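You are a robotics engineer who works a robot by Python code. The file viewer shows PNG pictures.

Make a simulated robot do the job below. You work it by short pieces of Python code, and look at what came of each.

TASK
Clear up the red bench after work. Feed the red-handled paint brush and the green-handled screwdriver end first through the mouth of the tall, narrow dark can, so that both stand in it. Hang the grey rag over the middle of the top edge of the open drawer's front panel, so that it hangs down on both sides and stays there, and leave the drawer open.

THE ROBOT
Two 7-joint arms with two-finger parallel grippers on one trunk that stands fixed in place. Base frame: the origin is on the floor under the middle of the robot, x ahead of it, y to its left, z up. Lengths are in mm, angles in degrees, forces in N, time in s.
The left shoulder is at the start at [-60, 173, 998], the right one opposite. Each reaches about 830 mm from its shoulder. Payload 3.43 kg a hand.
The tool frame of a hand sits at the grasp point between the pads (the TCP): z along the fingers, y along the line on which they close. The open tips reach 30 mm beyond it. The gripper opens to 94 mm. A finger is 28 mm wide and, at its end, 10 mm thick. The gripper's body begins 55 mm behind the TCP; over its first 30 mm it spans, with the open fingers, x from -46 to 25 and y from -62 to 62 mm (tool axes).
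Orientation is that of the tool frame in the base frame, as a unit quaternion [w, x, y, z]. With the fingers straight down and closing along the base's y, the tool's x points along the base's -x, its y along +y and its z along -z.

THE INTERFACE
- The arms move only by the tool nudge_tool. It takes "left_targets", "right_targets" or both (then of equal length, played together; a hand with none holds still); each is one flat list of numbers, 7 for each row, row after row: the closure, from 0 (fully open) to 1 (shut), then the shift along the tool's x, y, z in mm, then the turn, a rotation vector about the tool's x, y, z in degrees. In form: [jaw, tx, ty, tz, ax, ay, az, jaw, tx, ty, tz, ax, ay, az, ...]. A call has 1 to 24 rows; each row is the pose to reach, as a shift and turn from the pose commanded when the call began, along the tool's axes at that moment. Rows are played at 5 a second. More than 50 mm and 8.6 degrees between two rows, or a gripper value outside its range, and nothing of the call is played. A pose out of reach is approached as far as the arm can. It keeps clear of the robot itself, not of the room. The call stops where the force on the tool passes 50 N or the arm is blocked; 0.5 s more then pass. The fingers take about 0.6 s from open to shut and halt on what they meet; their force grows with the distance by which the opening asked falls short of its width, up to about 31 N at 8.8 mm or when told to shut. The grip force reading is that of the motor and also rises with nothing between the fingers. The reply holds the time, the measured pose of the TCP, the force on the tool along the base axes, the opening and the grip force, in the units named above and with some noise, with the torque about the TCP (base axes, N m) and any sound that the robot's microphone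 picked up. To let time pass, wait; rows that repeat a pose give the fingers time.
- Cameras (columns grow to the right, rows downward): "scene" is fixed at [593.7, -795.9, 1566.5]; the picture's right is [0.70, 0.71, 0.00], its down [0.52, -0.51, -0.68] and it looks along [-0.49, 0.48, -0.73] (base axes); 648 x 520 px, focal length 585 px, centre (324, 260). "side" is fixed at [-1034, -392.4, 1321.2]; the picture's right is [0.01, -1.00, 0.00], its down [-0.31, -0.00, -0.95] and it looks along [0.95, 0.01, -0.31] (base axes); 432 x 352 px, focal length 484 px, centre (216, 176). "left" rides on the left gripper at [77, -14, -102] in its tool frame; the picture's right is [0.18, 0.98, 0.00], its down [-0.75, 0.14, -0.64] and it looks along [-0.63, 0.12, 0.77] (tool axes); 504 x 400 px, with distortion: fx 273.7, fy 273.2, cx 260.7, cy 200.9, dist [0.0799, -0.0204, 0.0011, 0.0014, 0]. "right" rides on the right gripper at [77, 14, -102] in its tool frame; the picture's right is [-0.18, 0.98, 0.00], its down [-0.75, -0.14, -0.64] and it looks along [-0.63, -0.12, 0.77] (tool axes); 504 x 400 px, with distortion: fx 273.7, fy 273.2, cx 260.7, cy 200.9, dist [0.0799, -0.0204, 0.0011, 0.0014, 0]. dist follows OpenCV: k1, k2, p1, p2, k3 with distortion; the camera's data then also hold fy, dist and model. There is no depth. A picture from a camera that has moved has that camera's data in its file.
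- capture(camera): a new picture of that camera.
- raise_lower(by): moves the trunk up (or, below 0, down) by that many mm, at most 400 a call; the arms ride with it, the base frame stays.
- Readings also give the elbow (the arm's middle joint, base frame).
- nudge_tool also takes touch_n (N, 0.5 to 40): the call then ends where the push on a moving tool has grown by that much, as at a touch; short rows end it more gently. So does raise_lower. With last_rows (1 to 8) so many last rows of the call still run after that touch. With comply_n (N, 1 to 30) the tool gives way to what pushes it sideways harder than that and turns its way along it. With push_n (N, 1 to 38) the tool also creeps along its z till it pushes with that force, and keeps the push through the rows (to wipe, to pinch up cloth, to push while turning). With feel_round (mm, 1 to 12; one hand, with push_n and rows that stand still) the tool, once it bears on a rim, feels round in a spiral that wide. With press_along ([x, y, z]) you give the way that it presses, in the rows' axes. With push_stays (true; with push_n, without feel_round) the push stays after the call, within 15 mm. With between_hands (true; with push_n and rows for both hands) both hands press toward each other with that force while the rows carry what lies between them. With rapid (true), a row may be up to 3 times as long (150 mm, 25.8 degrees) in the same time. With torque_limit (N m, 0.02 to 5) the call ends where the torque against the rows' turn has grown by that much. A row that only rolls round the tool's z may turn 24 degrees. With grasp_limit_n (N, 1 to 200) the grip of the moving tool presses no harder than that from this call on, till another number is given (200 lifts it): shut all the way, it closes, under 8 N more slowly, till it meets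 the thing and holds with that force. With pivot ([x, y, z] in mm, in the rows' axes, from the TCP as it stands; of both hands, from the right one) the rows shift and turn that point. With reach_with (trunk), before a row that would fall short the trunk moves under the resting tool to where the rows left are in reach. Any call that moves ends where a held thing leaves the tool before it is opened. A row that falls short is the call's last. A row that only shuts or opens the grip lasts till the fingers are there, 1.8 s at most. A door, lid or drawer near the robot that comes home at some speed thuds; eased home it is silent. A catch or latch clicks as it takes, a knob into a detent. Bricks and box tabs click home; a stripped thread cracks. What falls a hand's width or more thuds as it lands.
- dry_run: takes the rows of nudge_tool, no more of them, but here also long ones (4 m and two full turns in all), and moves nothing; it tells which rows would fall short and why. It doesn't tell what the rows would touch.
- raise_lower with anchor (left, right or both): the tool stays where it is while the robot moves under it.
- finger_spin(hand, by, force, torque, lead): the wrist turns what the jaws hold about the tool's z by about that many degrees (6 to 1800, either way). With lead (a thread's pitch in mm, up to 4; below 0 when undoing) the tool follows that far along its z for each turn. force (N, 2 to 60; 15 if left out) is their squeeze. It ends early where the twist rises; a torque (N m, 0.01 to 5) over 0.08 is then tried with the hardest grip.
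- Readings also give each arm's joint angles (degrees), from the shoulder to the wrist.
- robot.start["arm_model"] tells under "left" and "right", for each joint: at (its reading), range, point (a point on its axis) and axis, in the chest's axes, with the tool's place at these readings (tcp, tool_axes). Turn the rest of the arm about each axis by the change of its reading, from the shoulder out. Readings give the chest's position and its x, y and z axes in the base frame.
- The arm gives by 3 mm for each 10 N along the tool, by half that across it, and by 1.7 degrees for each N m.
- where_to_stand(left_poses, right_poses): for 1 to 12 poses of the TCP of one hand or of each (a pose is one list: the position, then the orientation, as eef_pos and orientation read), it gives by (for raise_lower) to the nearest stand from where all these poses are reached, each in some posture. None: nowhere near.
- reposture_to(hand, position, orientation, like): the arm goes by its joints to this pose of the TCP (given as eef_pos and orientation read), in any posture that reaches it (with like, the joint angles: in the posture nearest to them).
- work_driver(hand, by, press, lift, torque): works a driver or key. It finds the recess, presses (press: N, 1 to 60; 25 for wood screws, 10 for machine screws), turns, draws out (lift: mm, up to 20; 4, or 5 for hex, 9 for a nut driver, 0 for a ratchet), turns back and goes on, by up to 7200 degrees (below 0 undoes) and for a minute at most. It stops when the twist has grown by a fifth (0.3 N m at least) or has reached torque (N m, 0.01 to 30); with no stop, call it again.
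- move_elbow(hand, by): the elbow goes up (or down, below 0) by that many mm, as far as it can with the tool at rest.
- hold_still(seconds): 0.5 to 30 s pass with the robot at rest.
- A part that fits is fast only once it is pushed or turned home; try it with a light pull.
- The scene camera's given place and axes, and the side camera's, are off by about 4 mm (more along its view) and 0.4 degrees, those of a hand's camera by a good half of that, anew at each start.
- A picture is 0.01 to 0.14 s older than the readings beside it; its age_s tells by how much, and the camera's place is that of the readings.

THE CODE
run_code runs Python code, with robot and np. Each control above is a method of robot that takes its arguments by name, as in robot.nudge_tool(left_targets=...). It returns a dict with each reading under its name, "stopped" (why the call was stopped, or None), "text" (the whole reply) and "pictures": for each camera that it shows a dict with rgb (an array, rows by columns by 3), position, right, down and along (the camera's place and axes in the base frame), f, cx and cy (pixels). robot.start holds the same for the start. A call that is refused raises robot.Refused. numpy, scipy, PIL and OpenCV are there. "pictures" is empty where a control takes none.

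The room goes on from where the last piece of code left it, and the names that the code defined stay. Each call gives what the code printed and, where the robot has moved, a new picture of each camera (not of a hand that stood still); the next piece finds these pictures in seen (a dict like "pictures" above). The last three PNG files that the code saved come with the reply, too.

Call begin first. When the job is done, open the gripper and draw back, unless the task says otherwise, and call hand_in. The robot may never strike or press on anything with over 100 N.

Request:
begin()

```text
The code runs in /workdir/runs/start0.
time: 0.0
left_eef_pos: [291.9, -55.3, 1097.4]
left_orientation: [0.0, 0.0, 1.0, 0.0]
left_contact_force: [0.6, 0.1, 0.3]
left_moment: [0.03, -0.03, -0.01]
left_opening: 93.9
left_grasp_force: 0.1
left_joint angles: [-50.2, 22.1, -3.3, 80.9, -18.6, 86.2, 48.2]
left_elbow: [88.8, 161.1, 1286.2]
right_eef_pos: [257.9, -343.8, 1124.9]
right_orientation: [0.0, 0.0, 1.0, 0.0]
right_contact_force: [0.1, -0.1, -0.4]
right_moment: [0.01, -0.02, 0.0]
right_opening: 93.9
right_grasp_force: 0.0
right_joint angles: [16.0, -9.8, 7.6, 89.7, -17.0, 88.3, -11.2]
right_elbow: [-34.8, -274.9, 1307.8]
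trunk travel left (down, up): [-275.0, 60.0]
chest position: [-88.9, 0.8, 1002.8]
chest axes: [[0.9891, -0.0004, -0.1472], [0.0004, 1.0, 0.0], [0.1472, -0.0001, 0.9891]]
at 0 s; pictures: scene, right, left, side
```

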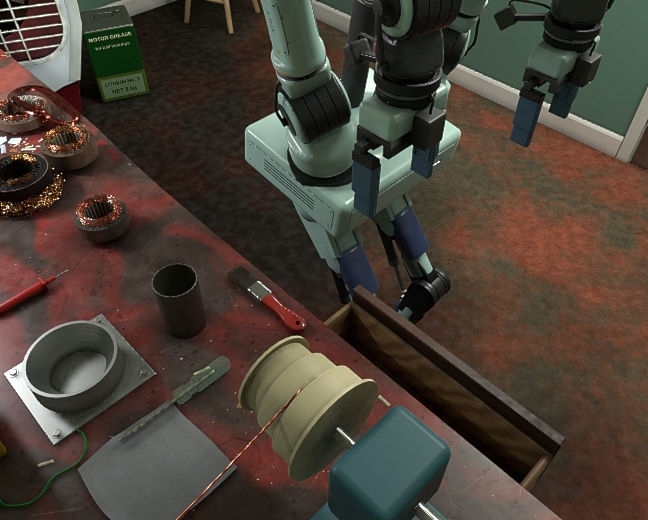

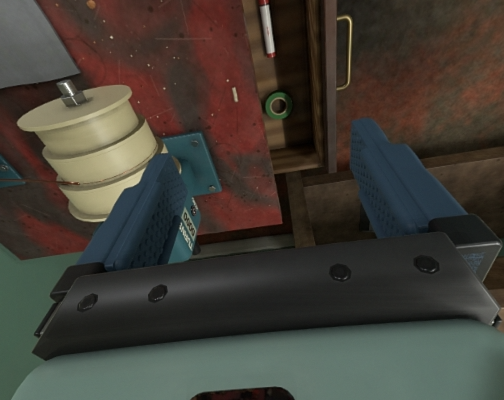

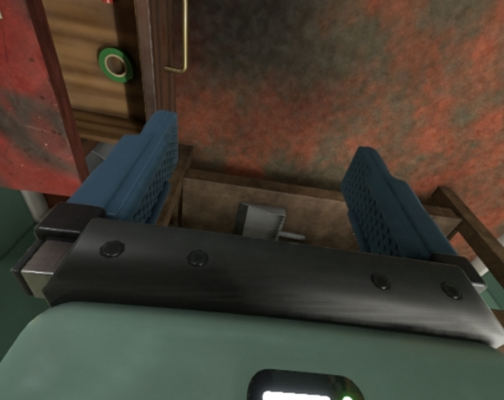

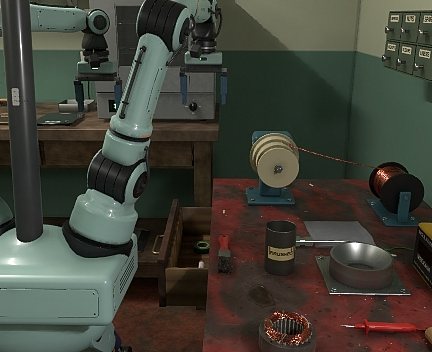

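```python
import numpy as np, cv2, json
from PIL import Image
S=robot.start
for k,v in S.items():
    if k not in ('pictures','text'): print(k, v)
for c,p in S['pictures'].items():
    print(c,{k:(v if k!='rgb' else v.shape) for k,v in p.items()})
def crop(p,box,scale,name,grid=None):
    im=Image.fromarray(p['rgb'] if isinstance(p,dict) else p).crop(box)
    im=im.resize((int(im.width*scale),int(im.height*scale)),Image.BICUBIC)
    if grid:
        a=np.array(im)
        for x in range((box[0]//grid+1)*grid,box[2],grid):
            X=int((x+0.5-box[0])*scale); cv2.line(a,(X,0),(X,10),(255,255,0),1); cv2.putText(a,str(x),(X-12,22),0,0.4,(255,255,0),1)
        for y in range((box[1]//grid+1)*grid,box[3],grid):
            Y=int((y+0.5-box[1])*scale); cv2.line(a,(0,Y),(10,Y),(255,255,0),1); cv2.putText(a,str(y),(12,Y+4),0,0.4,(255,255,0),1)
        im=Image.fromarray(a)
    im.save(name)
P0=S['pictures']
crop(P0['scene'],(60,230,380,520),3.5,'a.png',20)
crop(P0['side'],(140,110,432,352),4,'b.png',20)
crop(P0['scene'],(300,250,648,520),3.2,'c.png',20)
```

```text
stopped None
time 0.0
left_eef_pos [291.9, -55.3, 1097.4]
left_orientation [0.0, 0.0, 1.0, 0.0]
left_contact_force [0.6, 0.1, 0.3]
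left_moment [0.03, -0.03, -0.01]
left_opening 93.9
left_grasp_force 0.1
left_joint angles [-50.2, 22.1, -3.3, 80.9, -18.6, 86.2, 48.2]
left_elbow [88.8, 161.1, 1286.2]
right_eef_pos [257.9, -343.8, 1124.9]
right_orientation [0.0, 0.0, 1.0, 0.0]
right_contact_force [0.1, -0.1, -0.4]
right_moment [0.01, -0.02, 0.0]
right_opening 93.9
right_grasp_force 0.0
right_joint angles [16.0, -9.8, 7.6, 89.7, -17.0, 88.3, -11.2]
right_elbow [-34.8, -274.9, 1307.8]
trunk travel left (down, up) [-275.0, 60.0]
chest position [-88.9, 0.8, 1002.8]
chest axes [[0.9891, -0.0004, -0.1472], [0.0004, 1.0, 0.0], [0.1472, -0.0001, 0.9891]]
arm_model {'left': {'at': [-50.19, 22.07, -3.34, 80.93, -18.59, 86.25, 48.21], 'range': [[-129.0, 129.0], [-84.0, 118.0], [-147.0, 147.0], [2.0, 147.0], [-164.0, 164.0], [-115.0, 115.0], [-172.0, 172.0]], 'point': [[30.0, 119.2, -148.5], [30.0, 173.4, 0.0], [53.3, 178.0, 93.8], [130.2, 161.5, 308.3], [198.5, 96.5, 346.1], [333.5, -54.1, 352.8], [343.8, -54.1, 283.5]], 'axis': [[0.0, 0.3429, 0.9394], [0.7682, 0.6014, -0.2195], [-0.2405, -0.0467, -0.9695], [0.7324, 0.6468, -0.2128], [-0.667, 0.7443, -0.0331], [0.7378, 0.666, 0.1097], [-0.1471, 0.0001, 0.9891]], 'slides': [False, False, False, False, False, False, False], 'tcp': [363.7, -54.1, 150.0], 'tool_axes': [[-0.9891, 0.0004, -0.1471], [0.0004, 1.0, 0.0], [0.1471, -0.0001, -0.9891]]}, 'right': {'at': [16.03, -9.83, 7.55, 89.66, -17.0, 88.31, -11.2], 'range': [[-129.0, 129.0], [-84.0, 118.0], [-147.0, 147.0], [2.0, 147.0], [-164.0, 164.0], [-115.0, 115.0], [-172.0, 172.0]], 'point': [[30.0, -119.2, -148.5], [30.0, -173.4, 0.0], [14.1, -201.8, 91.1], [11.7, -274.9, 307.5], [98.4, -303.8, 351.9], [295.6, -343.2, 375.2], [305.9, -343.2, 306.0]], 'axis': [[0.0, 0.3429, -0.9394], [0.2762, 0.9028, 0.3296], [-0.1641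, -0.2936, 0.9418], [0.1493, 0.9363, 0.3179], [0.9741, -0.1945, 0.1153], [0.1925, 0.9809, 0.0289], [0.1475, 0.0002, -0.9891]], 'slides': [False, False, False, False, False, False, False], 'tcp': [325.8, -343.2, 172.5], 'tool_axes': [[-0.9891, 0.0004, -0.1475], [0.0004, 1.0, 0.0002], [0.1475, 0.0002, -0.9891]]}}
scene {'position': array([ 593.7, -795.9, 1566.5]), 'right': array([0.7   , 0.7141, 0.    ]), 'down': array([ 0.5212, -0.5109, -0.6836]), 'along': array([-0.4882,  0.4785, -0.7298]), 'f': 585.2, 'cx': 324.0, 'cy': 260.0, 'age_s': 0.124, 'rgb': (520, 648, 3)}
right {'position': array([ 180.7, -328.7, 1227.5]), 'right': array([0.1852, 0.9827, 0.0018]), 'down': array([ 0.7532, -0.1432,  0.642 ]), 'along': array([ 0.6312, -0.1176, -0.7667]), 'f': 273.7, 'cx': 260.7, 'cy': 200.9, 'fy': 273.2, 'dist': array([ 0.0799, -0.0204,  0.0011,  0.0014,  0.    ]), 'model': 'radial', 'age_s': 0.047, 'rgb': (400, 504, 3)}
left {'position': array([ 214.8,  -68. , 1198.9]), 'right': array([-0.1829,  0.9832, -0.0022]), 'down': array([0.7533, 0.1415, 0.6423]), 'along': array([ 0.6318,  0.1158, -0.7665]), 'f': 273.7, 'cx': 260.7, 'cy': 200.9, 'fy': 273.2, 'dist': array([ 0.0799, -0.0204,  0.0011,  0.0014,  0.    ]), 'model': 'radial', 'age_s': 0.04, 'rgb': (400, 504, 3)}
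side {'position': array([-1034. ,  -392.4,  1321.2]), 'right': array([ 0.0137, -0.9999,  0.    ]), 'down': array([-0.3131, -0.0043, -0.9497]), 'along': array([ 0.9496,  0.013 , -0.3132]), 'f': 483.6, 'cx': 216.0, 'cy': 176.0, 'age_s': 0.114, 'rgb': (352, 432, 3)}
at 0 s; pictures: a.png, b.png, c.png
```

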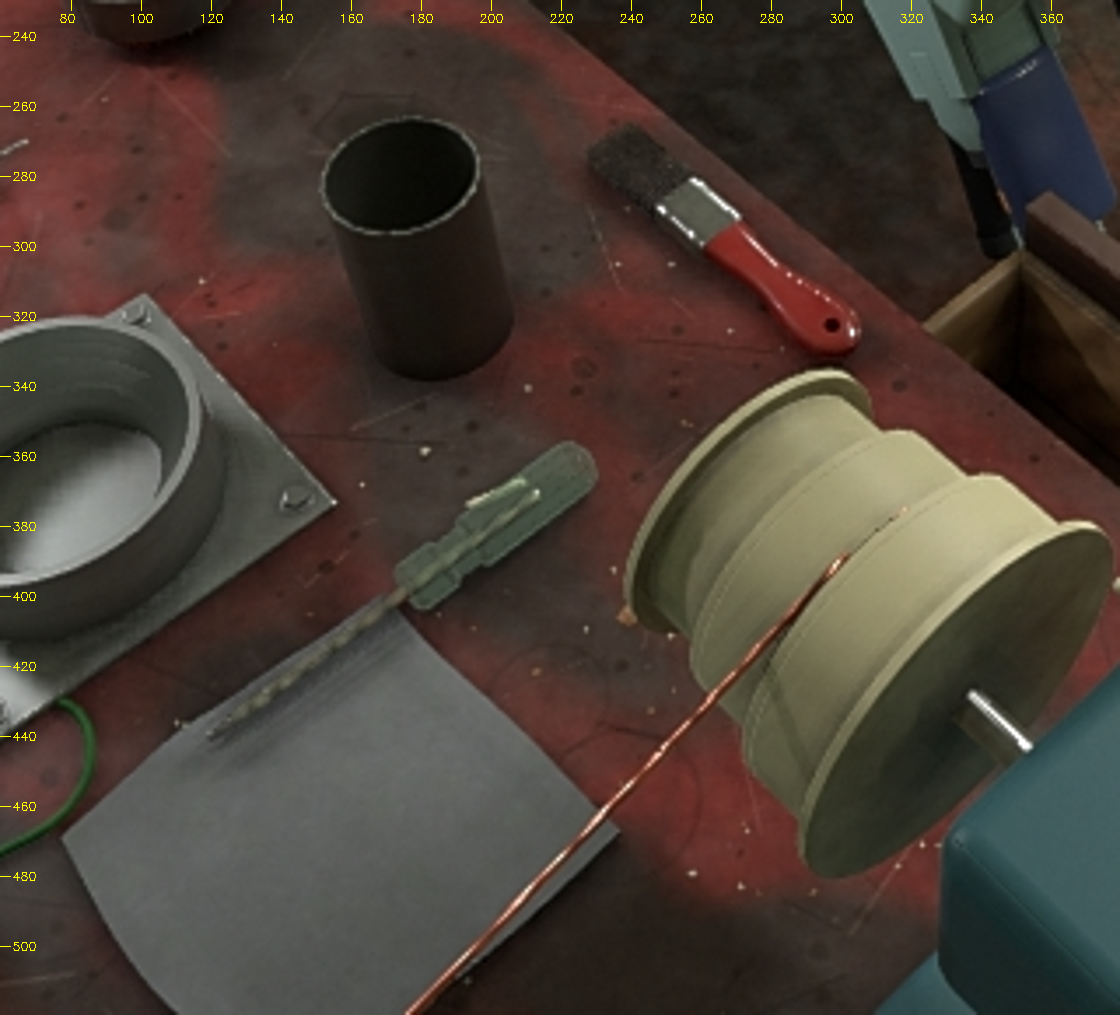

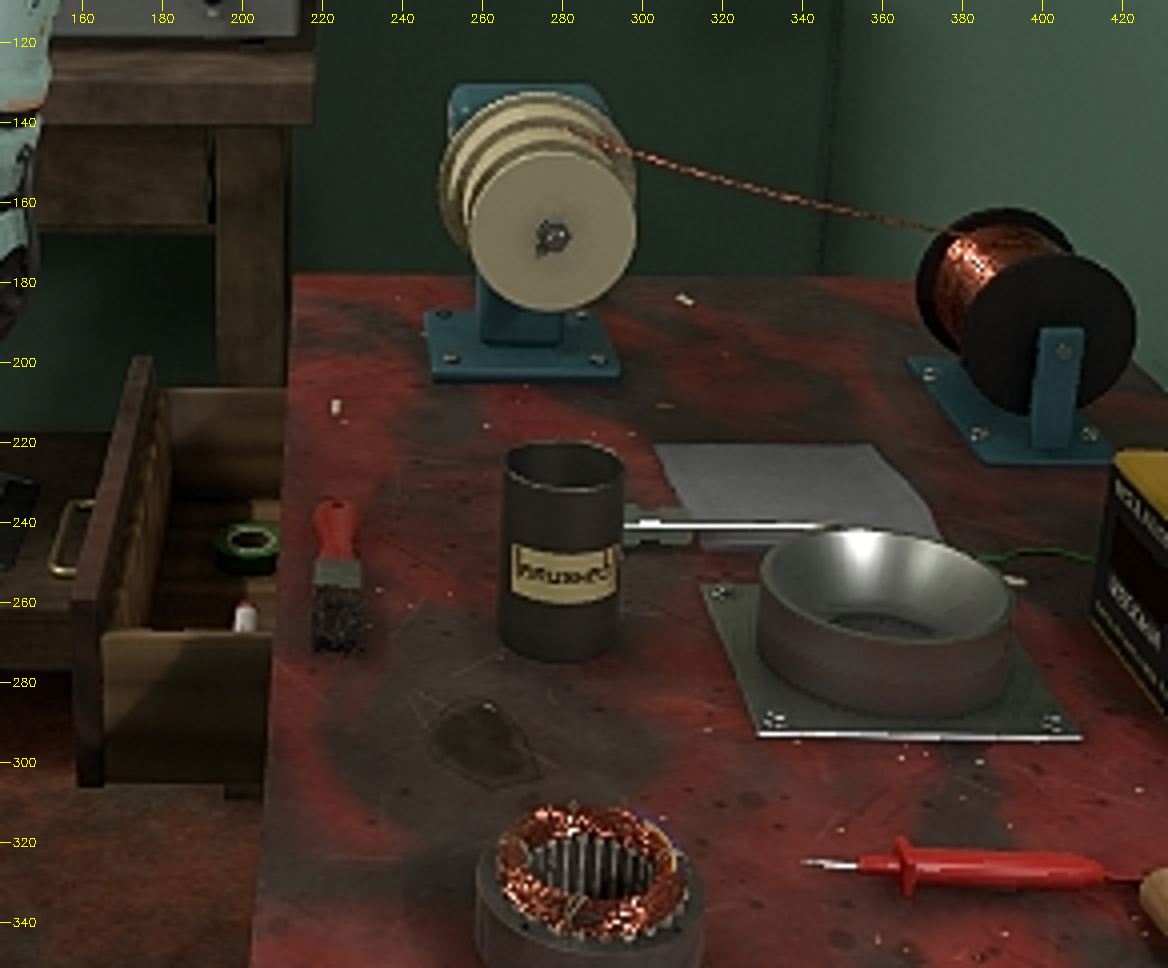

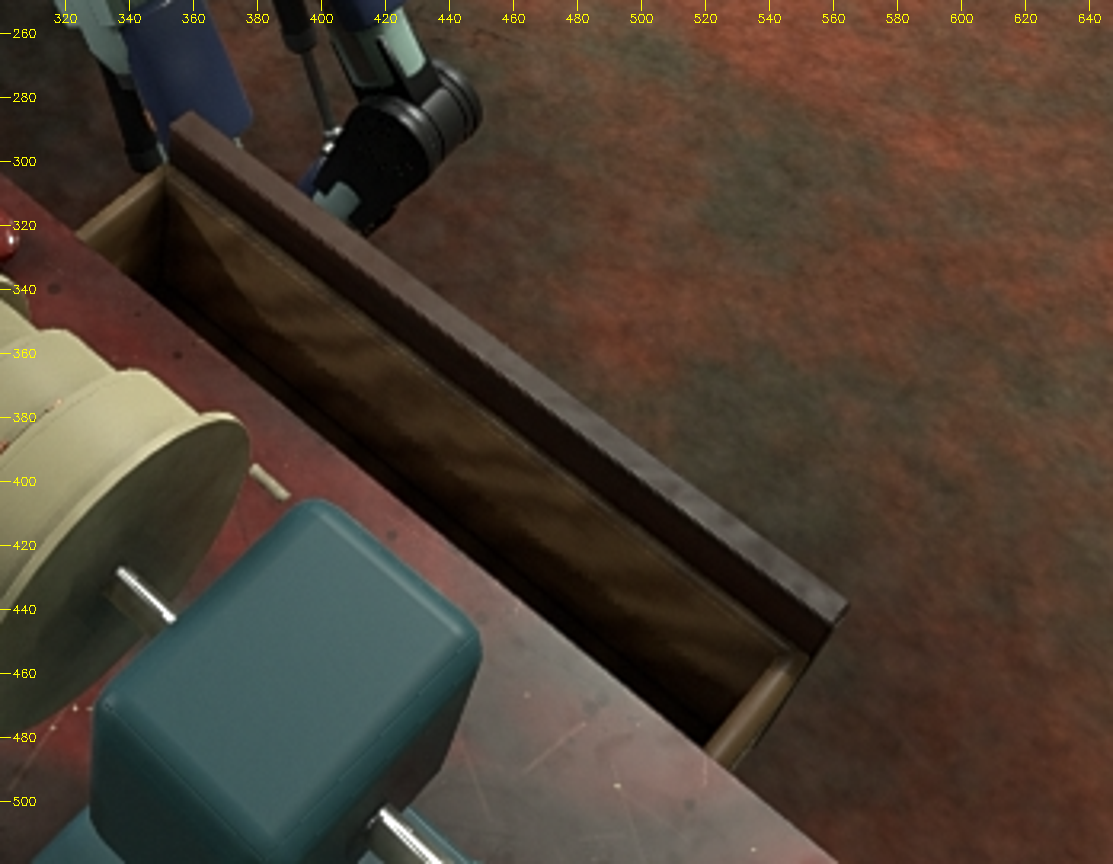

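```python
from scipy.spatial.transform import Rotation as Rot
np.set_printoptions(precision=1,suppress=True,linewidth=150)
def ray(p,u,v):
    if 'dist' in p and p.get('dist') is not None:
        K=np.array([[p['f'],0,p['cx']],[0,p.get('fy',p['f']),p['cy']],[0,0,1]])
        x,y=cv2.undistortPoints(np.array([[[u,v]]],float),K,np.array(p['dist'],float))[0,0]
    else:
        x=(u-p['cx'])/p['f']; y=(v-p['cy'])/p['f']
    d=x*np.array(p['right'])+y*np.array(p['down'])+np.array(p['along'])
    return np.array(p['position'],float),d/np.linalg.norm(d)
def onz(p,u,v,z):
    o,d=ray(p,u,v); return o+d*(z-o[2])/d[2]
def onax(p,u,v,ax,val):
    o,d=ray(p,u,v); return o+d*(val-o[ax])/d[ax]
def tri(*obs):
    A=np.zeros((3,3));b=np.zeros(3);rs=[]
    for p,u,v in obs:
        o,d=ray(p,u,v);M=np.eye(3)-np.outer(d,d);A+=M;b+=M@o;rs.append((o,M))
    X=np.linalg.solve(A,b)
    return X,np.array([np.linalg.norm(M@(X-o)) for o,M in rs])
def proj(p,X):
    X=np.array(X,float)-np.array(p['position'])
    x=X@np.array(p['right']);y=X@np.array(p['down']);z=X@np.array(p['along'])
    x=x/z;y=y/z
    if 'dist' in p and p.get('dist') is not None:
        k1,k2,p1,p2,k3=p['dist'];r2=x*x+y*y;k=1+k1*r2+k2*r2*r2+k3*r2**3
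        x,y=x*k+2*p1*x*y+p2*(r2+2*x*x),y*k+p1*(r2+2*y*y)+2*p2*x*y
    return np.array([p['cx']+p['f']*x,p['cy']+p.get('fy',p['f'])*y]).T
sc=P0['scene'];sd=P0['side']
def A(x,y): return (sc,60+x/3.5-.5,230+y/3.5-.5)
def B(x,y): return (sd,140+x/4-.5,110+y/4-.5)
def C(x,y): return (sc,300+x/3.2-.5,250+y/3.2-.5)
print('can top',tri(A(401,175),B(563,466)))
print('brush end',tri(A(852,345),B(336,500)))
print('brush tip',tri(A(607,140),B(338,650)))
print('ferrule/handle',tri(A(722,232),B(337,560)))
print('plate corner',tri(A(335,502),B(702,587)))
print('plate corner2',tri(A(145,294),B(758,735)))
print('rag corner',tri(A(620,832),B(655,446)))
print('rag corner near',tri(A(398,610),B(700,549)))
print('probe tip',tri((sc,67,271),B(802,862)))
print('chalk',tri(C(270,482),B(336,406)))
print('panel near out',tri(C(190,111),B(76,600)))
print('panel near in',tri(C(171,126),B(98,600)))
print('panel far out',tri(C(849,604),B(133,356)))
print('panel far in',tri(C(833,622),B(151,356)))
print('spool wire',tri(A(905,510),B(566,128)))
```

```text
can top (array([ -13.7, -530.7,  863.2]), array([4.8, 4.8]))
brush end (array([ 145.4, -401. ,  765.4]), array([5.1, 5.1]))
brush tip (array([ -46.4, -401.2,  761.3]), array([4.1, 4.1]))
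ferrule/handle (array([  50. , -401.6,  769.3]), array([5.1, 5.1]))
plate corner (array([  41.6, -627.6,  758. ]), array([5.2, 5.2]))
plate corner2 (array([-126.6, -627.6,  758.1]), array([5.6, 5.6]))
rag corner (array([ 255.5, -632.1,  759.1]), array([5.2, 5.2]))
rag corner near (array([ 104.6, -637.8,  752.5]), array([5., 5.]))
probe tip (array([-250.8, -622.6,  766.6]), array([6.3, 6.3]))
chalk (array([ 329.6, -401.3,  757.1]), array([5.3, 5.3]))
panel near out (array([ 112. , -226.5,  707.9]), array([2.7, 2.7]))
panel near in (array([ 111.9, -242. ,  707.6]), array([3.6, 3.6]))
panel far out (array([ 556.5, -223.8,  708.6]), array([6.7, 6.7]))
panel far in (array([ 555.8, -239.2,  709.4]), array([6., 6.]))
spool wire (array([ 327.3, -553.7,  981.1]), array([8.3, 8.3]))
at 0 s; pictures: none, as the robot has not moved
```

```python
for n,xy in dict(sd_end=(585,455),sd_neck=(405,592),sd_tip=(208,737),rag1=(398,610),rag2=(620,832),rag3=(63,838),ragedge=(178,1015),edge1=(530,0),edge2=(925,325)).items():
    print(n,onz(*A(*xy),765 if n[:2]=='sd' else 752))
print('rag far',onz(*B(875,446),755),onz(*B(940,540),755),onz(*B(655,446),755))
ST={k:v for k,v in S.items() if k!='pictures'}
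def upd(r):
    for k,v in r.items():
        if k not in('pictures',): ST[k]=v
    return r
def q2R(q): return Rot.from_quat([q[1],q[2],q[3],q[0]]).as_matrix()
def R2q(R):
    x,y,z,w=Rot.from_matrix(R).as_quat(); return [float(w),float(x),float(y),float(z)]
def pose(h='right'): return np.array(ST[h+'_eef_pos'],float),q2R(ST[h+'_orientation'])
def mkR(z,x):
    z=np.array(z,float);z/=np.linalg.norm(z);x=np.array(x,float);x=x-z*(x@z);x/=np.linalg.norm(x)
    return np.stack([x,np.cross(z,x),z],1)
JAW={'right':0.0,'left':0.0}
def path(p0,R0,p1,R1,step=35,astep=6,nmin=1):
    rv=Rot.from_matrix(R0.T@R1).as_rotvec()
    n=int(max(nmin,np.ceil(np.linalg.norm(p1-p0)/step),np.ceil(np.degrees(np.linalg.norm(rv))/astep)))
    return [(p0+(p1-p0)*i/n,R0@Rot.from_rotvec(rv*i/n).as_matrix()) for i in range(1,n+1)]
def rows(h,ps,jaw):
    p0,R0=pose(h);out=[];prev=np.zeros(3)
    for i,(p,R) in enumerate(ps):
        j=jaw[i] if hasattr(jaw,'__len__') else jaw
        out+=[float(j)]+[float(a) for a in R0.T@(p-p0)]+[float(a) for a in np.degrees(Rot.from_matrix(R0.T@R).as_rotvec())]
    return out
def rep(h='right'):
    p,R=pose(h)
    print(f"t={ST['time']} stop={ST['stopped']} pos={p} z={np.round(R[:,2],3).tolist()} x={np.round(R[:,0],3).tolist()} F={ST[h+'_contact_force']} M={ST[h+'_moment']} open={ST[h+'_opening']} gf={ST[h+'_grasp_force']} q={ST[h+'_joint angles']} elbow={ST[h+'_elbow']}")
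def play(h,ps,jaw=None,chunk=24,quiet=False,**kw):
    if jaw is None: jaw=JAW[h]
    for i in range(0,len(ps),chunk):
        j=jaw[i:i+chunk] if hasattr(jaw,'__len__') else jaw
        r=upd(robot.nudge_tool(**{h+'_targets':rows(h,ps[i:i+chunk],j)},**kw))
        JAW[h]=j[-1] if hasattr(j,'__len__') else j
        extra=[l for l in r['text'].split('\n') if not any(l.startswith(s) for s in('time','left_','right_','trunk travel','chest '))]
        if extra and not quiet: print('  >>',extra)
        if r['stopped']: break
    if not quiet: rep(h)
    return r
def move(p1=None,R1=None,h='right',jaw=None,step=35,astep=6,nmin=1,hold=0,**kw):
    p0,R0=pose(h)
    p1=p0 if p1 is None else np.array(p1,float);R1=R0 if R1 is None else R1
    ps=path(p0,R0,p1,R1,step,astep,nmin);ps+=[ps[-1]]*hold
    return play(h,ps,jaw,**kw)
def dry(wps,h='right'):
    r=robot.dry_run(**{h+'_targets':rows(h,[(np.array(p,float),R) for p,R in wps],JAW[h])});print(r['text']);return r
AM=S['arm_model']
def fk(q,h='right'):
    m=AM[h];T=np.eye(4);pts=[]
    for i in range(7):
        a=np.array(m['axis'][i]);a=a/np.linalg.norm(a);c=np.array(m['point'][i])
        pts.append(T[:3,:3]@c+T[:3,3])
        Ri=Rot.from_rotvec(a*np.radians(q[i]-m['at'][i])).as_matrix();Ti=np.eye(4);Ti[:3,:3]=Ri;Ti[:3,3]=c-Ri@c;T=T@Ti
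    tcp=T[:3,:3]@np.array(m['tcp'])+T[:3,3];R=T[:3,:3]@np.array(m['tool_axes']).T
    Cc=np.array(ST['chest axes']).T;c0=np.array(ST['chest position'])
    return Cc@tcp+c0,Cc@R,np.array([Cc@p+c0 for p in pts])
print(fk(ST['right_joint angles']))
from scipy.optimize import least_squares
def ik(p,R,q0=None,h='right',w=0.02):
    q0=np.array(ST[h+'_joint angles'] if q0 is None else q0,float);rg=np.array(AM[h]['range'])
    def f(q):
        pp,RR,_=fk(q,h);return np.r_[pp-p,np.degrees(Rot.from_matrix(R.T@RR).as_rotvec())*3,w*(q-q0)]
    s=least_squares(f,np.clip(q0,rg[:,0]+2,rg[:,1]-2),bounds=(rg[:,0]+1,rg[:,1]-1))
    return s.x,np.linalg.norm(s.fun[:6])
RD=mkR([0,0,-1],[-1,0,0])
def yaw(a): return Rot.from_euler('z',a,degrees=True).as_matrix()
dry([((100,-450,1100),RD),((-80,-480,1050),RD)])
dry([((100,-450,1100),yaw(-45)@RD),((100,-500,1050),yaw(-90)@RD)])
```

```text
sd_end [ 104.8 -537.4  765. ]
sd_neck [ 105.9 -637.8  765. ]
sd_tip [ 105.1 -735.3  765. ]
rag1 [ 103.3 -642.6  752. ]
rag2 [ 251.6 -635.8  752. ]
rag3 [  94.4 -799.8  752. ]
ragedge [ 189.5 -802.8  752. ]
edge1 [-169.7 -365.1  752. ]
edge2 [ 154.4 -365.8  752. ]
rag far [ 269.5 -789.3  755. ] [ 116.5 -791.2  755. ] [ 267.3 -629.   755. ]
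(array([ 258.8, -342. , 1125.2]), array([[-1., -0., -0.],
       [-0.,  1.,  0.],
       [ 0.,  0., -1.]]), array([[ -81.1, -118.4,  851.5],
       [ -59.3, -172.6,  998.4],
       [ -61.6, -201. , 1090.8],
       [ -32. , -274.2, 1305.2],
       [  60.3, -303. , 1336.3],
       [ 258.9, -342.1, 1330.1],
       [ 258.8, -342.1, 1260.2]]))
every row is in reach
every row is in reach
at 0 s; pictures: scene, side
```

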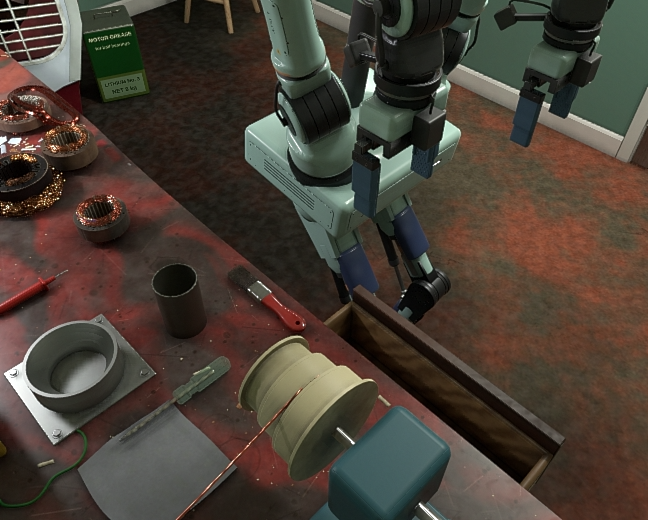

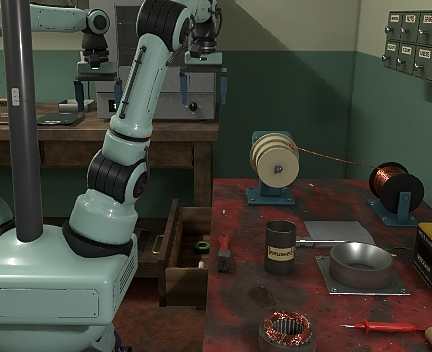

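```python
def cap(c='right'):
    r=robot.capture(camera=c); return r['pictures'][c]
V={}
move((100,-450,1110),RD); V['a']=cap()
move((-70,-470,1030),RD); V['b']=cap()
crop(V['a'],(0,0,504,260),2.4,'a.png',20)
crop(V['b'],(0,0,504,260),2.4,'b.png',20)
```

```text
>> ["right joints allow a turn about the tool's z of: [260.0, -170.0]"]
t=1.8 stop=None pos=[ 100.1 -449.3 1111.1] z=[0.002, 0.002, -1.0] x=[-1.0, 0.0, -0.002] F=[-0.5, 0.3, 0.3] M=[0.04, 0.03, 0.01] open=93.9 gf=0.1 q=[21.1, -26.2, -16.3, 100.8, -17.6, 85.1, -40.0] elbow=[-122.4, -252.8, 1307.0]
  >> ["right joints allow a turn about the tool's z of: [290.0, -150.0]"]
t=3.6 stop=None pos=[ -69.6 -470.6 1028. ] z=[0.002, 0.0, -1.0] x=[-1.0, 0.0, -0.002] F=[1.0, -0.6, -0.3] M=[-0.05, 0.02, 0.01] open=93.9 gf=0.1 q=[23.7, -41.7, -39.7, 118.3, -28.4, 74.1, -59.3] elbow=[-205.5, -208.0, 1283.6]
at 4 s; pictures: scene, right, side, a.png, b.png
```

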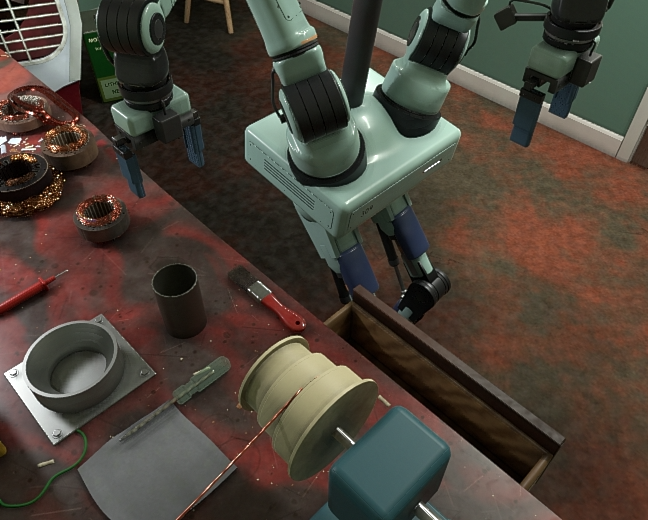

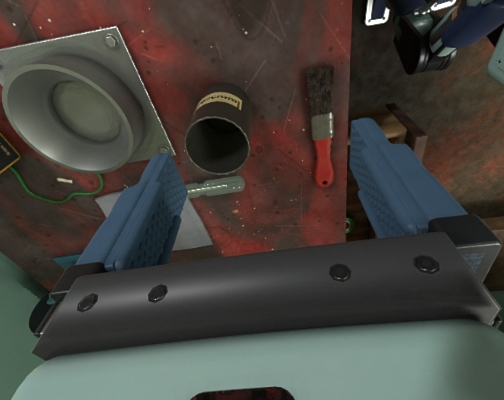

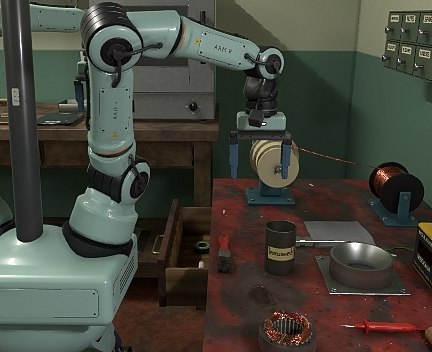

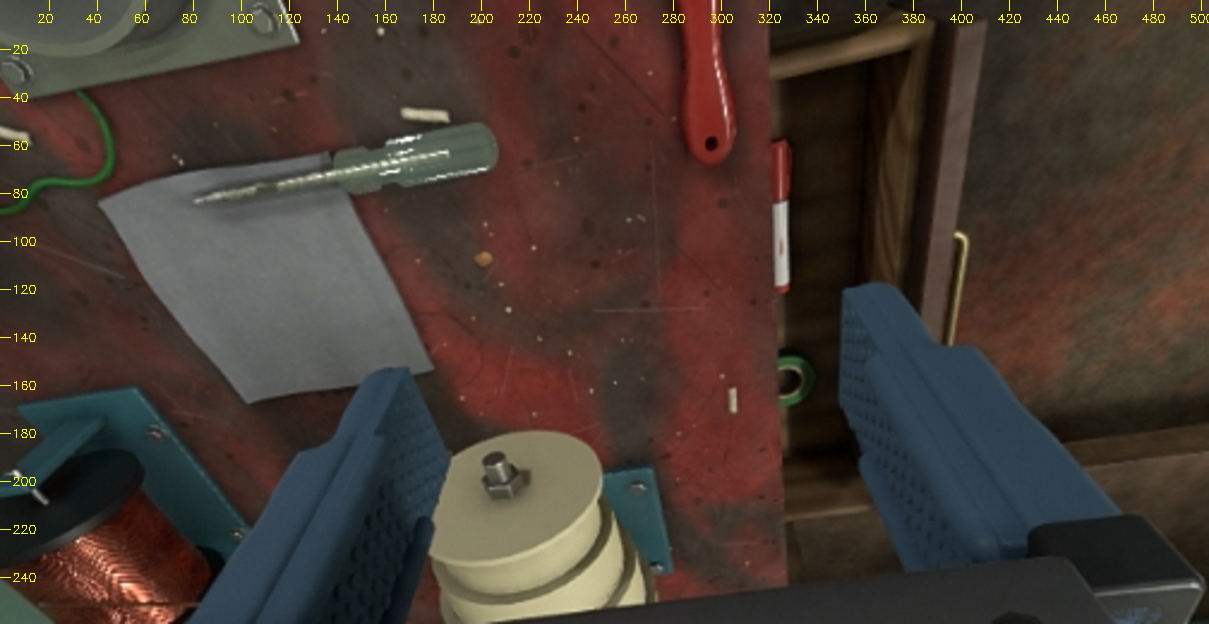

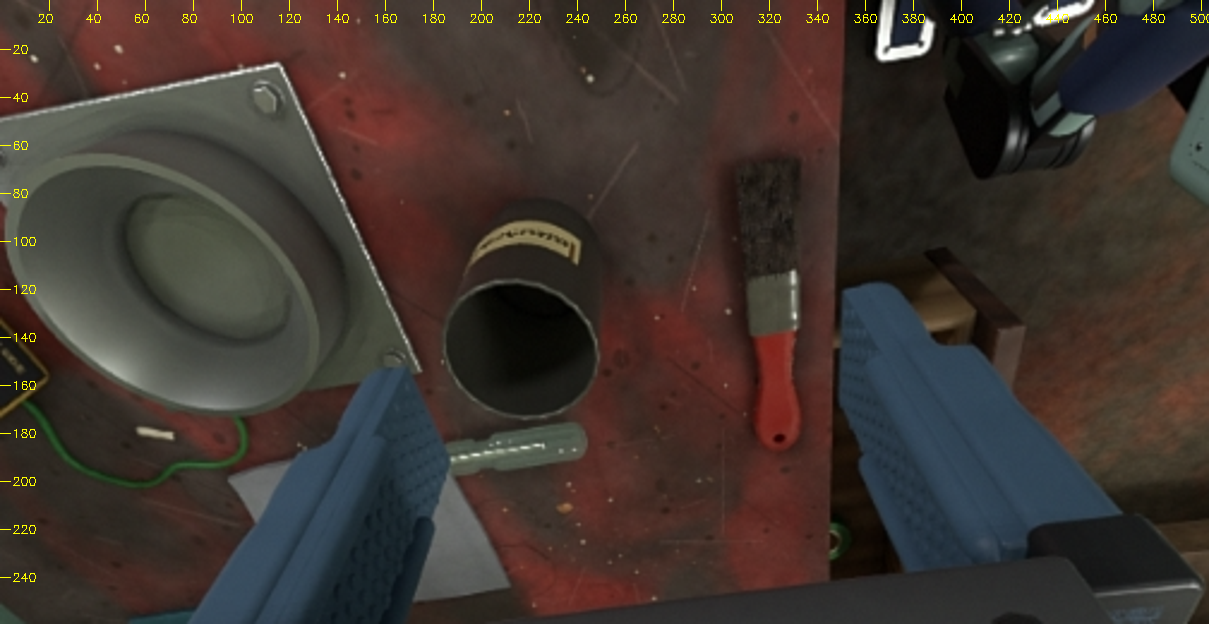

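```python
def Hh(k,x,y,s=2.4,x0=0,y0=0): return (V[k],x0+x/s-.5,y0+y/s-.5)
print('brush hole',tri(Hh('a',711,143),Hh('b',779,438)), tri(Hh('a',711,143),Hh('b',779,438),A(832,325)))
print('plate corner',tri(Hh('a',299,42),Hh('b',420,371)),tri(Hh('a',299,42),Hh('b',420,371),A(335,502)))
print('rag1',tri(Hh('a',99,203),Hh('b',228,479)),tri(Hh('a',99,203),Hh('b',228,479),A(63,838)))
print('rag2',tri(Hh('a',434,370),Hh('b',510,587)),tri(Hh('a',434,370),Hh('b',510,587),A(620,832)))
print('crumb',tri(Hh('a',484,259),Hh('b',565,508)),tri(Hh('a',484,259),Hh('b',565,508),A(627,617)))
print('sd end',tri(Hh('a',497,145),Hh('b',586,440)),tri(Hh('a',497,145),Hh('b',586,440),A(590,457)))
print('nut',tri(Hh('a',495,459),B(553,236)))
move((20,-470,950),RD); V['c']=cap()
crop(V['c'],(0,0,504,260),2.4,'a.png',20)
```

```text
brush hole (array([ 134.7, -403. ,  765.8]), array([0.5, 0.5])) (array([ 132.6, -404.4,  768.7]), array([1.6, 1.5, 2.5]))
plate corner (array([  45.8, -628.2,  755.1]), array([0.3, 0.3])) (array([  43.8, -629.2,  757.7]), array([2.4, 2.4, 4.7]))
rag1 (array([ 105. , -796.1,  757.3]), array([0.6, 0.6])) (array([ 103. , -796.5,  759.6]), array([2. , 2.8, 4.6]))
rag2 (array([ 258.2, -633. ,  756.4]), array([0.1, 0.1])) (array([ 256.1, -633.9,  758. ]), array([1.9, 1.8, 3.7]))
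crumb (array([ 181.9, -566.4,  752.6]), array([0.5, 0.5])) (array([ 180.2, -568.3,  753.5]), array([2.2, 2.9, 5. ]))
sd end (array([ 112.2, -532.5,  765.3]), array([0., 0.])) (array([ 110.5, -533.8,  767. ]), array([2.2, 1.7, 3.8]))
nut (array([ 228.6, -545.1,  927.6]), array([1.4, 1.4]))
  >> ["right joints allow a turn about the tool's z of: [270.0, -170.0]"]
t=5.0 stop=None pos=[  19.6 -469.5  949.9] z=[-0.002, 0.0, -1.0] x=[-1.0, 0.002, 0.002] F=[-0.2, 1.2, -0.7] M=[0.01, 0.02, 0.03] open=93.9 gf=0.0 q=[16.9, -27.3, -41.3, 126.0, -25.4, 55.2, -48.7] elbow=[-142.5, -261.2, 1295.6]
at 5 s; pictures: scene, right, side, a.png
```

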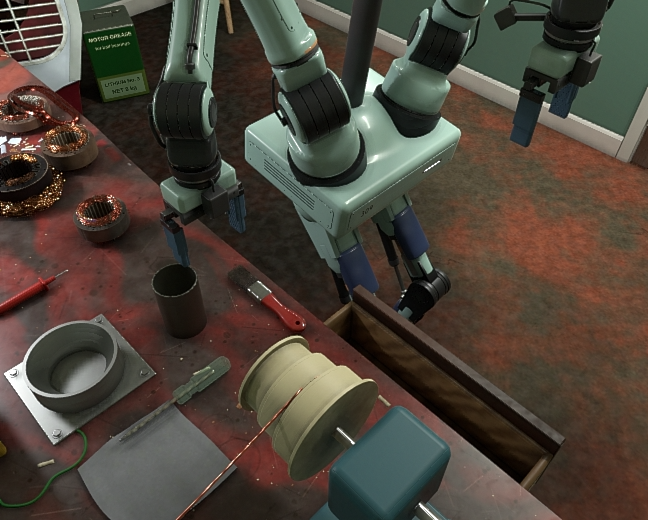

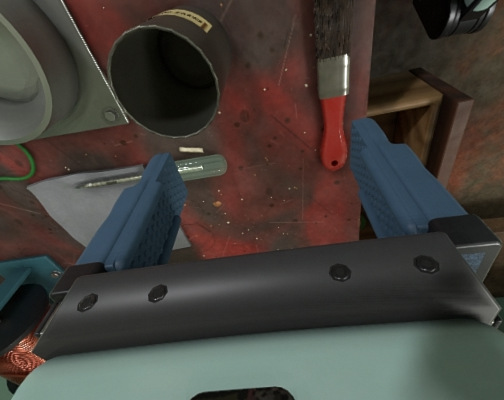

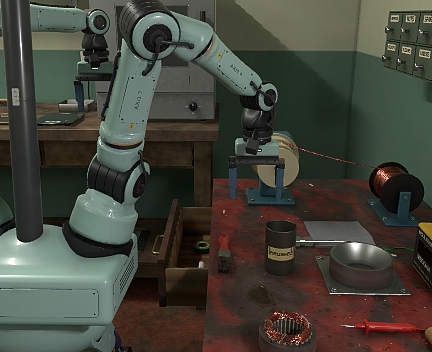

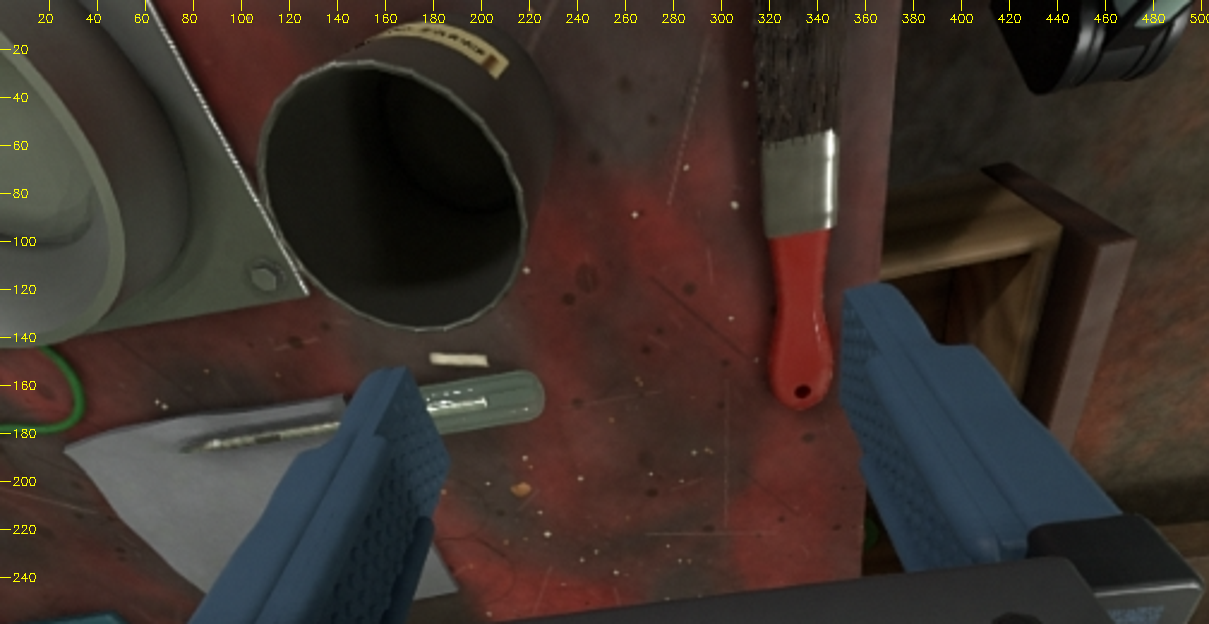

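```python
rimb=[(445,340),(470,296),(520,281),(570,298),(597,352),(580,398),(530,417),(470,393)]
rimc=[(261,165),(290,88),(360,62),(440,90),(500,155),(524,225),(495,302),(425,329),(350,308),(290,250)]
def f(x):
    o=[]
    for k,L in(('b',rimb),('c',rimc)):
        for xy in L:
            P=onz(*Hh(k,*xy),x[2]);o.append(np.hypot(P[0]-x[0],P[1]-x[1])-x[3])
    return o
s=least_squares(f,[-14,-531,863,33]);print('can',s.x,np.round(s.fun,1));CAN=s.x
print('hole',tri(Hh('a',711,143),Hh('b',779,438),Hh('c',802,391)))
print('crumb',tri(Hh('a',484,259),Hh('b',565,508),Hh('c',520,490)))
print('plate',tri(Hh('a',299,42),Hh('b',420,371),Hh('c',308,294)))
for n,b,c in (('fer1',(747,277),(762,143)),('fer2',(796,270),(835,130)),('fer3',(752,335),(765,237)),('fer4',(798,330),(837,228))):
    print(n,tri(Hh('b',*b),Hh('c',*c)),onz(*Hh('c',*c),766))
print('bristle tip',onz(*Hh('b',737,160),762),onz(*Hh('b',800,158),762))
print('handle end',onz(*Hh('c',802,410),762), 'wide',onz(*Hh('c',770,370),762),onz(*Hh('c',833,368),762))
print('sd tip',tri(Hh('a',194,202),Hh('c',183,450)),'end',tri(Hh('a',497,145),Hh('c',544,392)))
print('sd neck',onz(*Hh('a',333,173),766), 'dia',onz(*Hh('a',460,125),766),onz(*Hh('a',466,174),766))
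print('bench edge',onz(*Hh('c',893,100),753),onz(*Hh('c',865,500),753))
print('panel',tri(Hh('b',1025,327),Hh('c',1137,240)),tri(Hh('b',1000,330),Hh('c',1097,245)))
for (u,v) in [(635,215),(735,205)]: pass
print('dots',tri(Hh('b',657,318),Hh('c',635,215)),tri(Hh('b',728,311),Hh('c',735,205)),tri(Hh('b',694,288),Hh('c',686,168)))
```

```text
can [  -8.8 -529.9  862.9   34.4] [-0.2 -0.7  0.3  1.6 -0.   0.  -0.2 -0.7  0.3  0.2  0.  -0.7 -1.   0.   0.   0.3  0.6  0.2]
hole (array([ 134.7, -403. ,  766. ]), array([0.5, 0.4, 0.2]))
crumb (array([ 181.6, -566.4,  753.3]), array([0.3, 0.8, 0.5]))
plate (array([  45.8, -628.2,  755. ]), array([0.3, 0.2, 0.1]))
fer1 (array([  18.2, -416.3,  762.7]), array([0.2, 0.2])) [  17.3 -417.   766. ]
fer2 (array([  19. , -388.9,  764.1]), array([0., 0.])) [  18.5 -389.4  766. ]
fer3 (array([  55.3, -416.1,  762.5]), array([0.7, 0.7])) [  53.8 -417.3  766. ]
fer4 (array([  55.6, -388.2,  766.6]), array([0.6, 0.6])) [  56.1 -387.5  766. ]
bristle tip [ -43.8 -417.4  762. ] [ -38.5 -386.   762. ]
handle end [ 149.3 -402.2  762. ] wide [ 122.  -417.5  762. ] [ 126.9 -386.9  762. ]
sd tip (array([ 113.2, -733.1,  762.6]), array([1.1, 1.1])) end (array([ 112.7, -532.6,  762.8]), array([0.4, 0.4]))
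sd neck [ 110.  -637.8  766. ] dia [  98.  -550.7  766. ] [ 124.3 -556.6  766. ]
bench edge [  15.9 -364.7  753. ] [ 228.3 -365.1  753. ]
panel (array([ 116.2, -227.6,  707.2]), array([0.1, 0.1])) (array([ 120. , -239.6,  698.2]), array([0.7, 0.7]))
dots (array([  38.8, -471.1,  751.6]), array([0., 0.])) (array([  44.1, -427.4,  748.4]), array([0.1, 0.1])) (array([  24.8, -446.5,  749.6]), array([0.1, 0.1]))
at 5 s; pictures: none, as the robot has not moved
```

```python
def Rg(adir,th,cam=1):
    a=np.array([np.cos(np.radians(adir)),np.sin(np.radians(adir)),0]);t=np.radians(th)
    return mkR(a*np.sin(t)+np.array([0,0,-np.cos(t)]),-a*cam)
def Ri(phi,th,cam=1):
    d=np.array([np.cos(np.radians(phi)),np.sin(np.radians(phi)),0]);t=np.radians(th)
    return mkR(d*np.cos(t)+np.array([0,0,-np.sin(t)]),np.array([0,0,1.])*cam)
def follow(wps,q0=None):
    q=np.array(ST['right_joint angles'] if q0 is None else q0);p0,R0,_=fk(q);res=[]
    for p,R in wps:
        p=np.array(p,float);emax=0
        for pp,RR in path(p0,R0,p,R,80,20):
            q,e=ik(pp,RR,q);emax=max(e,emax)
        res.append((q.copy(),emax));p0,R0=p,R
    return res
for th in (30,40):
    res=follow([((10,-402,900),Rg(0,th)),((10,-402,785),Rg(0,th)),((10,-420,1020),Rg(0,th))])
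    print('th',th,'grasp',res[1])
    for phi in (-30,-60,-90,-120,-150,-180):
        r2=follow([((0,-500,1020),Rg(phi/2,th)),((0,-500,1020),Ri(phi,th)),((-9,-530,1020),Ri(phi,th)),((-9,-530,890),Ri(phi,th))],res[-1][0])
        print(phi,r2[2][0],round(r2[1][1],1),r2[3][0],round(r2[3][1],1))
```

```text
th 30 grasp (array([-15.1, -43.8, -99. , 146. , -17.8,  11.2, -84.1]), np.float64(11.29155464384986))
-30 [  -2.5  -83.   -46.6  138.6  -72.8   35.  -171. ] 23.1 [   0.2  -55.6  -89.3  138.3 -114.2  -17.8 -148.8] 23.5
-60 [  36.3  -46.8  -43.9  146.   -43.9   -6.3 -171. ] 22.6 [   0.5  -22.8  -95.5  146.   -55.8  -40.4 -171. ] 30.9
-90 [ 101.3  -36.1   15.2  146.   -32.6   -8.8 -131.8] 30.6 [ 128.   -11.7   50.8  146.    12.3  -26.5 -171. ] 50.2
-120 [ 74.5 -24.8  17.9 140.7 -85.   47.4 -50.2] 0.0 [  73.1    2.7   20.2  146.  -108.9   61.5  -13.8] 2.3
-150 [ 75.4  -9.9  24.7 122.9 -64.3  75.7 -46.3] 0.0 [ 73.1  10.9  24.8 127.7 -76.9  74.4 -20.6] 0.0
-180 [ 79.7   3.8  27.4 103.1 -50.8  97.9 -38.1] 0.0 [ 76.8  20.1  26.2 107.6 -55.9  89.1 -20.6] 0.0
th 40 grasp (array([-11.3, -58.2, -99.4, 146. , -27. ,  13.2, -83.6]), np.float64(8.10473333443928))
-30 [ -10.6  -83.   -39.9  132.8  -69.5   54.5 -171. ] 16.5 [  -4.3  -76.1  -72.4  141.5  -90.    22.2 -171. ] 21.5
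-60 [  21.6  -56.1  -41.8  141.8  -74.7   20.6 -139.4] 2.7 [  -7.1  -73.7  -68.   146.  -118.6   37.6 -119.4] 17.9
-90 [ 62.6 -35.7  -9.1 144.6 -91.2  15.2 -80.6] 8.7 [  41.6  -11.   -29.9  146.  -141.    25.3  -26.6] 30.5
-120 [ 70.6 -26.5  10.7 136.1 -69.2  42.2 -68.8] 0.0 [  71.    -3.8   13.2  144.6 -104.1   45.6  -23.4] 0.0
-150 [ 79.4 -14.1  23.2 120.7 -54.2  67.3 -57.2] 0.0 [ 77.6   5.1  25.2 128.  -70.9  62.5 -29.2] 0.0
-180 [ 89.6  -1.1  32.8 103.3 -43.5  89.6 -44. ] 0.0 [ 85.3  15.1  32.4 110.1 -52.2  80.1 -24.6] 0.0
at 5 s; pictures: none, as the robot has not moved
```

```python
for q4 in (130,140,147):
    _,_,pts=fk([0,0,0,q4,0,0,0]);print(q4,np.linalg.norm(pts[5]-pts[1]))
def wts(L):
    r=robot.where_to_stand(right_poses=[[float(a) for a in p]+R2q(R) for p,R in L]);print(r['text'])
for th in (0,15,30,40):
    print(th);p=(28-20*np.tan(np.radians(th)),-402,783)
    wts([(p,Rg(0,th))])
    r=robot.dry_run(right_targets=rows('right',[(np.array([p[0],-402,900.]),Rg(0,th)),(np.array(p),Rg(0,th))],0));print(r['text'])
```

```text
130 327.0814296507955
140 279.6767808039845
147 245.2522915988845
0
by: 0.0
every row is in reach
15
by: -100.0
right hand would fall short: row 2 (row 2: joint 4 at its end (1 is at the shoulder); short by 98.0 mm and 0.0 degrees; the last pose is in reach with the trunk moved by -100.0 mm; with reach_with the robot looks for a place from which the rows are in reach)
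30
by: -200.0
right hand would fall short: row 2 (row 2: joint 4 at its end (1 is at the shoulder); short by 118.0 mm and 0.0 degrees; the last pose is in reach with the trunk moved by 50.0 mm; with reach_with the robot looks for a place from which the rows are in reach)
40
by: -200.0
right hand would fall short: row 2 (row 2: joint 4 at its end (1 is at the shoulder); short by 118.0 mm and 0.0 degrees; the last pose is in reach with the trunk moved by 50.0 mm; with reach_with the robot looks for a place from which the rows are in reach)
at 5 s; pictures: scene, side
```

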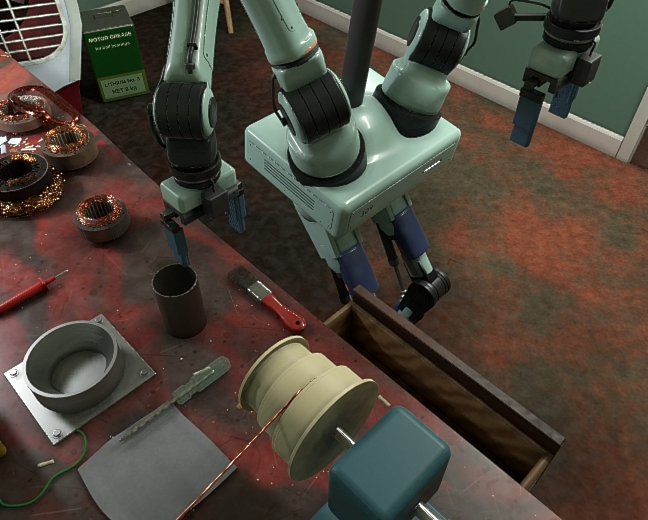

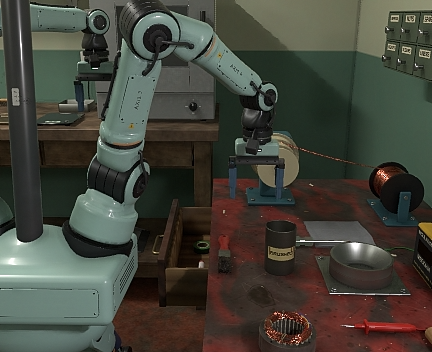

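```python
move((23,-410,930),RD,jaw=0.38)
move((23,-402.5,835),RD,step=25,hold=1); V['d']=cap()
crop(V['d'],(100,0,460,260),3,'a.png',20)
print(proj(V['d'],[[18,-416.5,764],[18,-388.5,764],[55,-416.5,764],[55,-388.5,764]]))
```

```text
>> ["right joints allow a turn about the tool's z of: [280.0, -180.0]"]
t=6.0 stop=None pos=[  22.7 -409.8  930.7] z=[-0.002, -0.002, -1.0] x=[-1.0, 0.002, 0.002] F=[0.1, -0.1, 0.1] M=[-0.01, 0.02, 0.02] open=58.0 gf=0.1 q=[21.7, -32.2, -31.9, 138.6, -28.4, 50.8, -39.3] elbow=[-158.0, -237.9, 1302.1]
  >> ["right joints allow a turn about the tool's z of: [280.0, -170.0]"]
t=7.3 stop=None pos=[  22.5 -402.1  835.4] z=[0.0, 0.0, -1.0] x=[-1.0, 0.002, 0.0] F=[-0.9, 0.8, -0.2] M=[0.04, 0.03, -0.01] open=58.0 gf=0.0 q=[16.6, -14.1, -46.9, 146.6, -28.2, 23.7, -42.0] elbow=[-76.2, -288.6, 1298.4]
[[237.8 120.7]
 [279.8 112.9]
 [249.7 167.4]
 [286.9 161.4]]
at 7 s; pictures: scene, right, side, a.png
```

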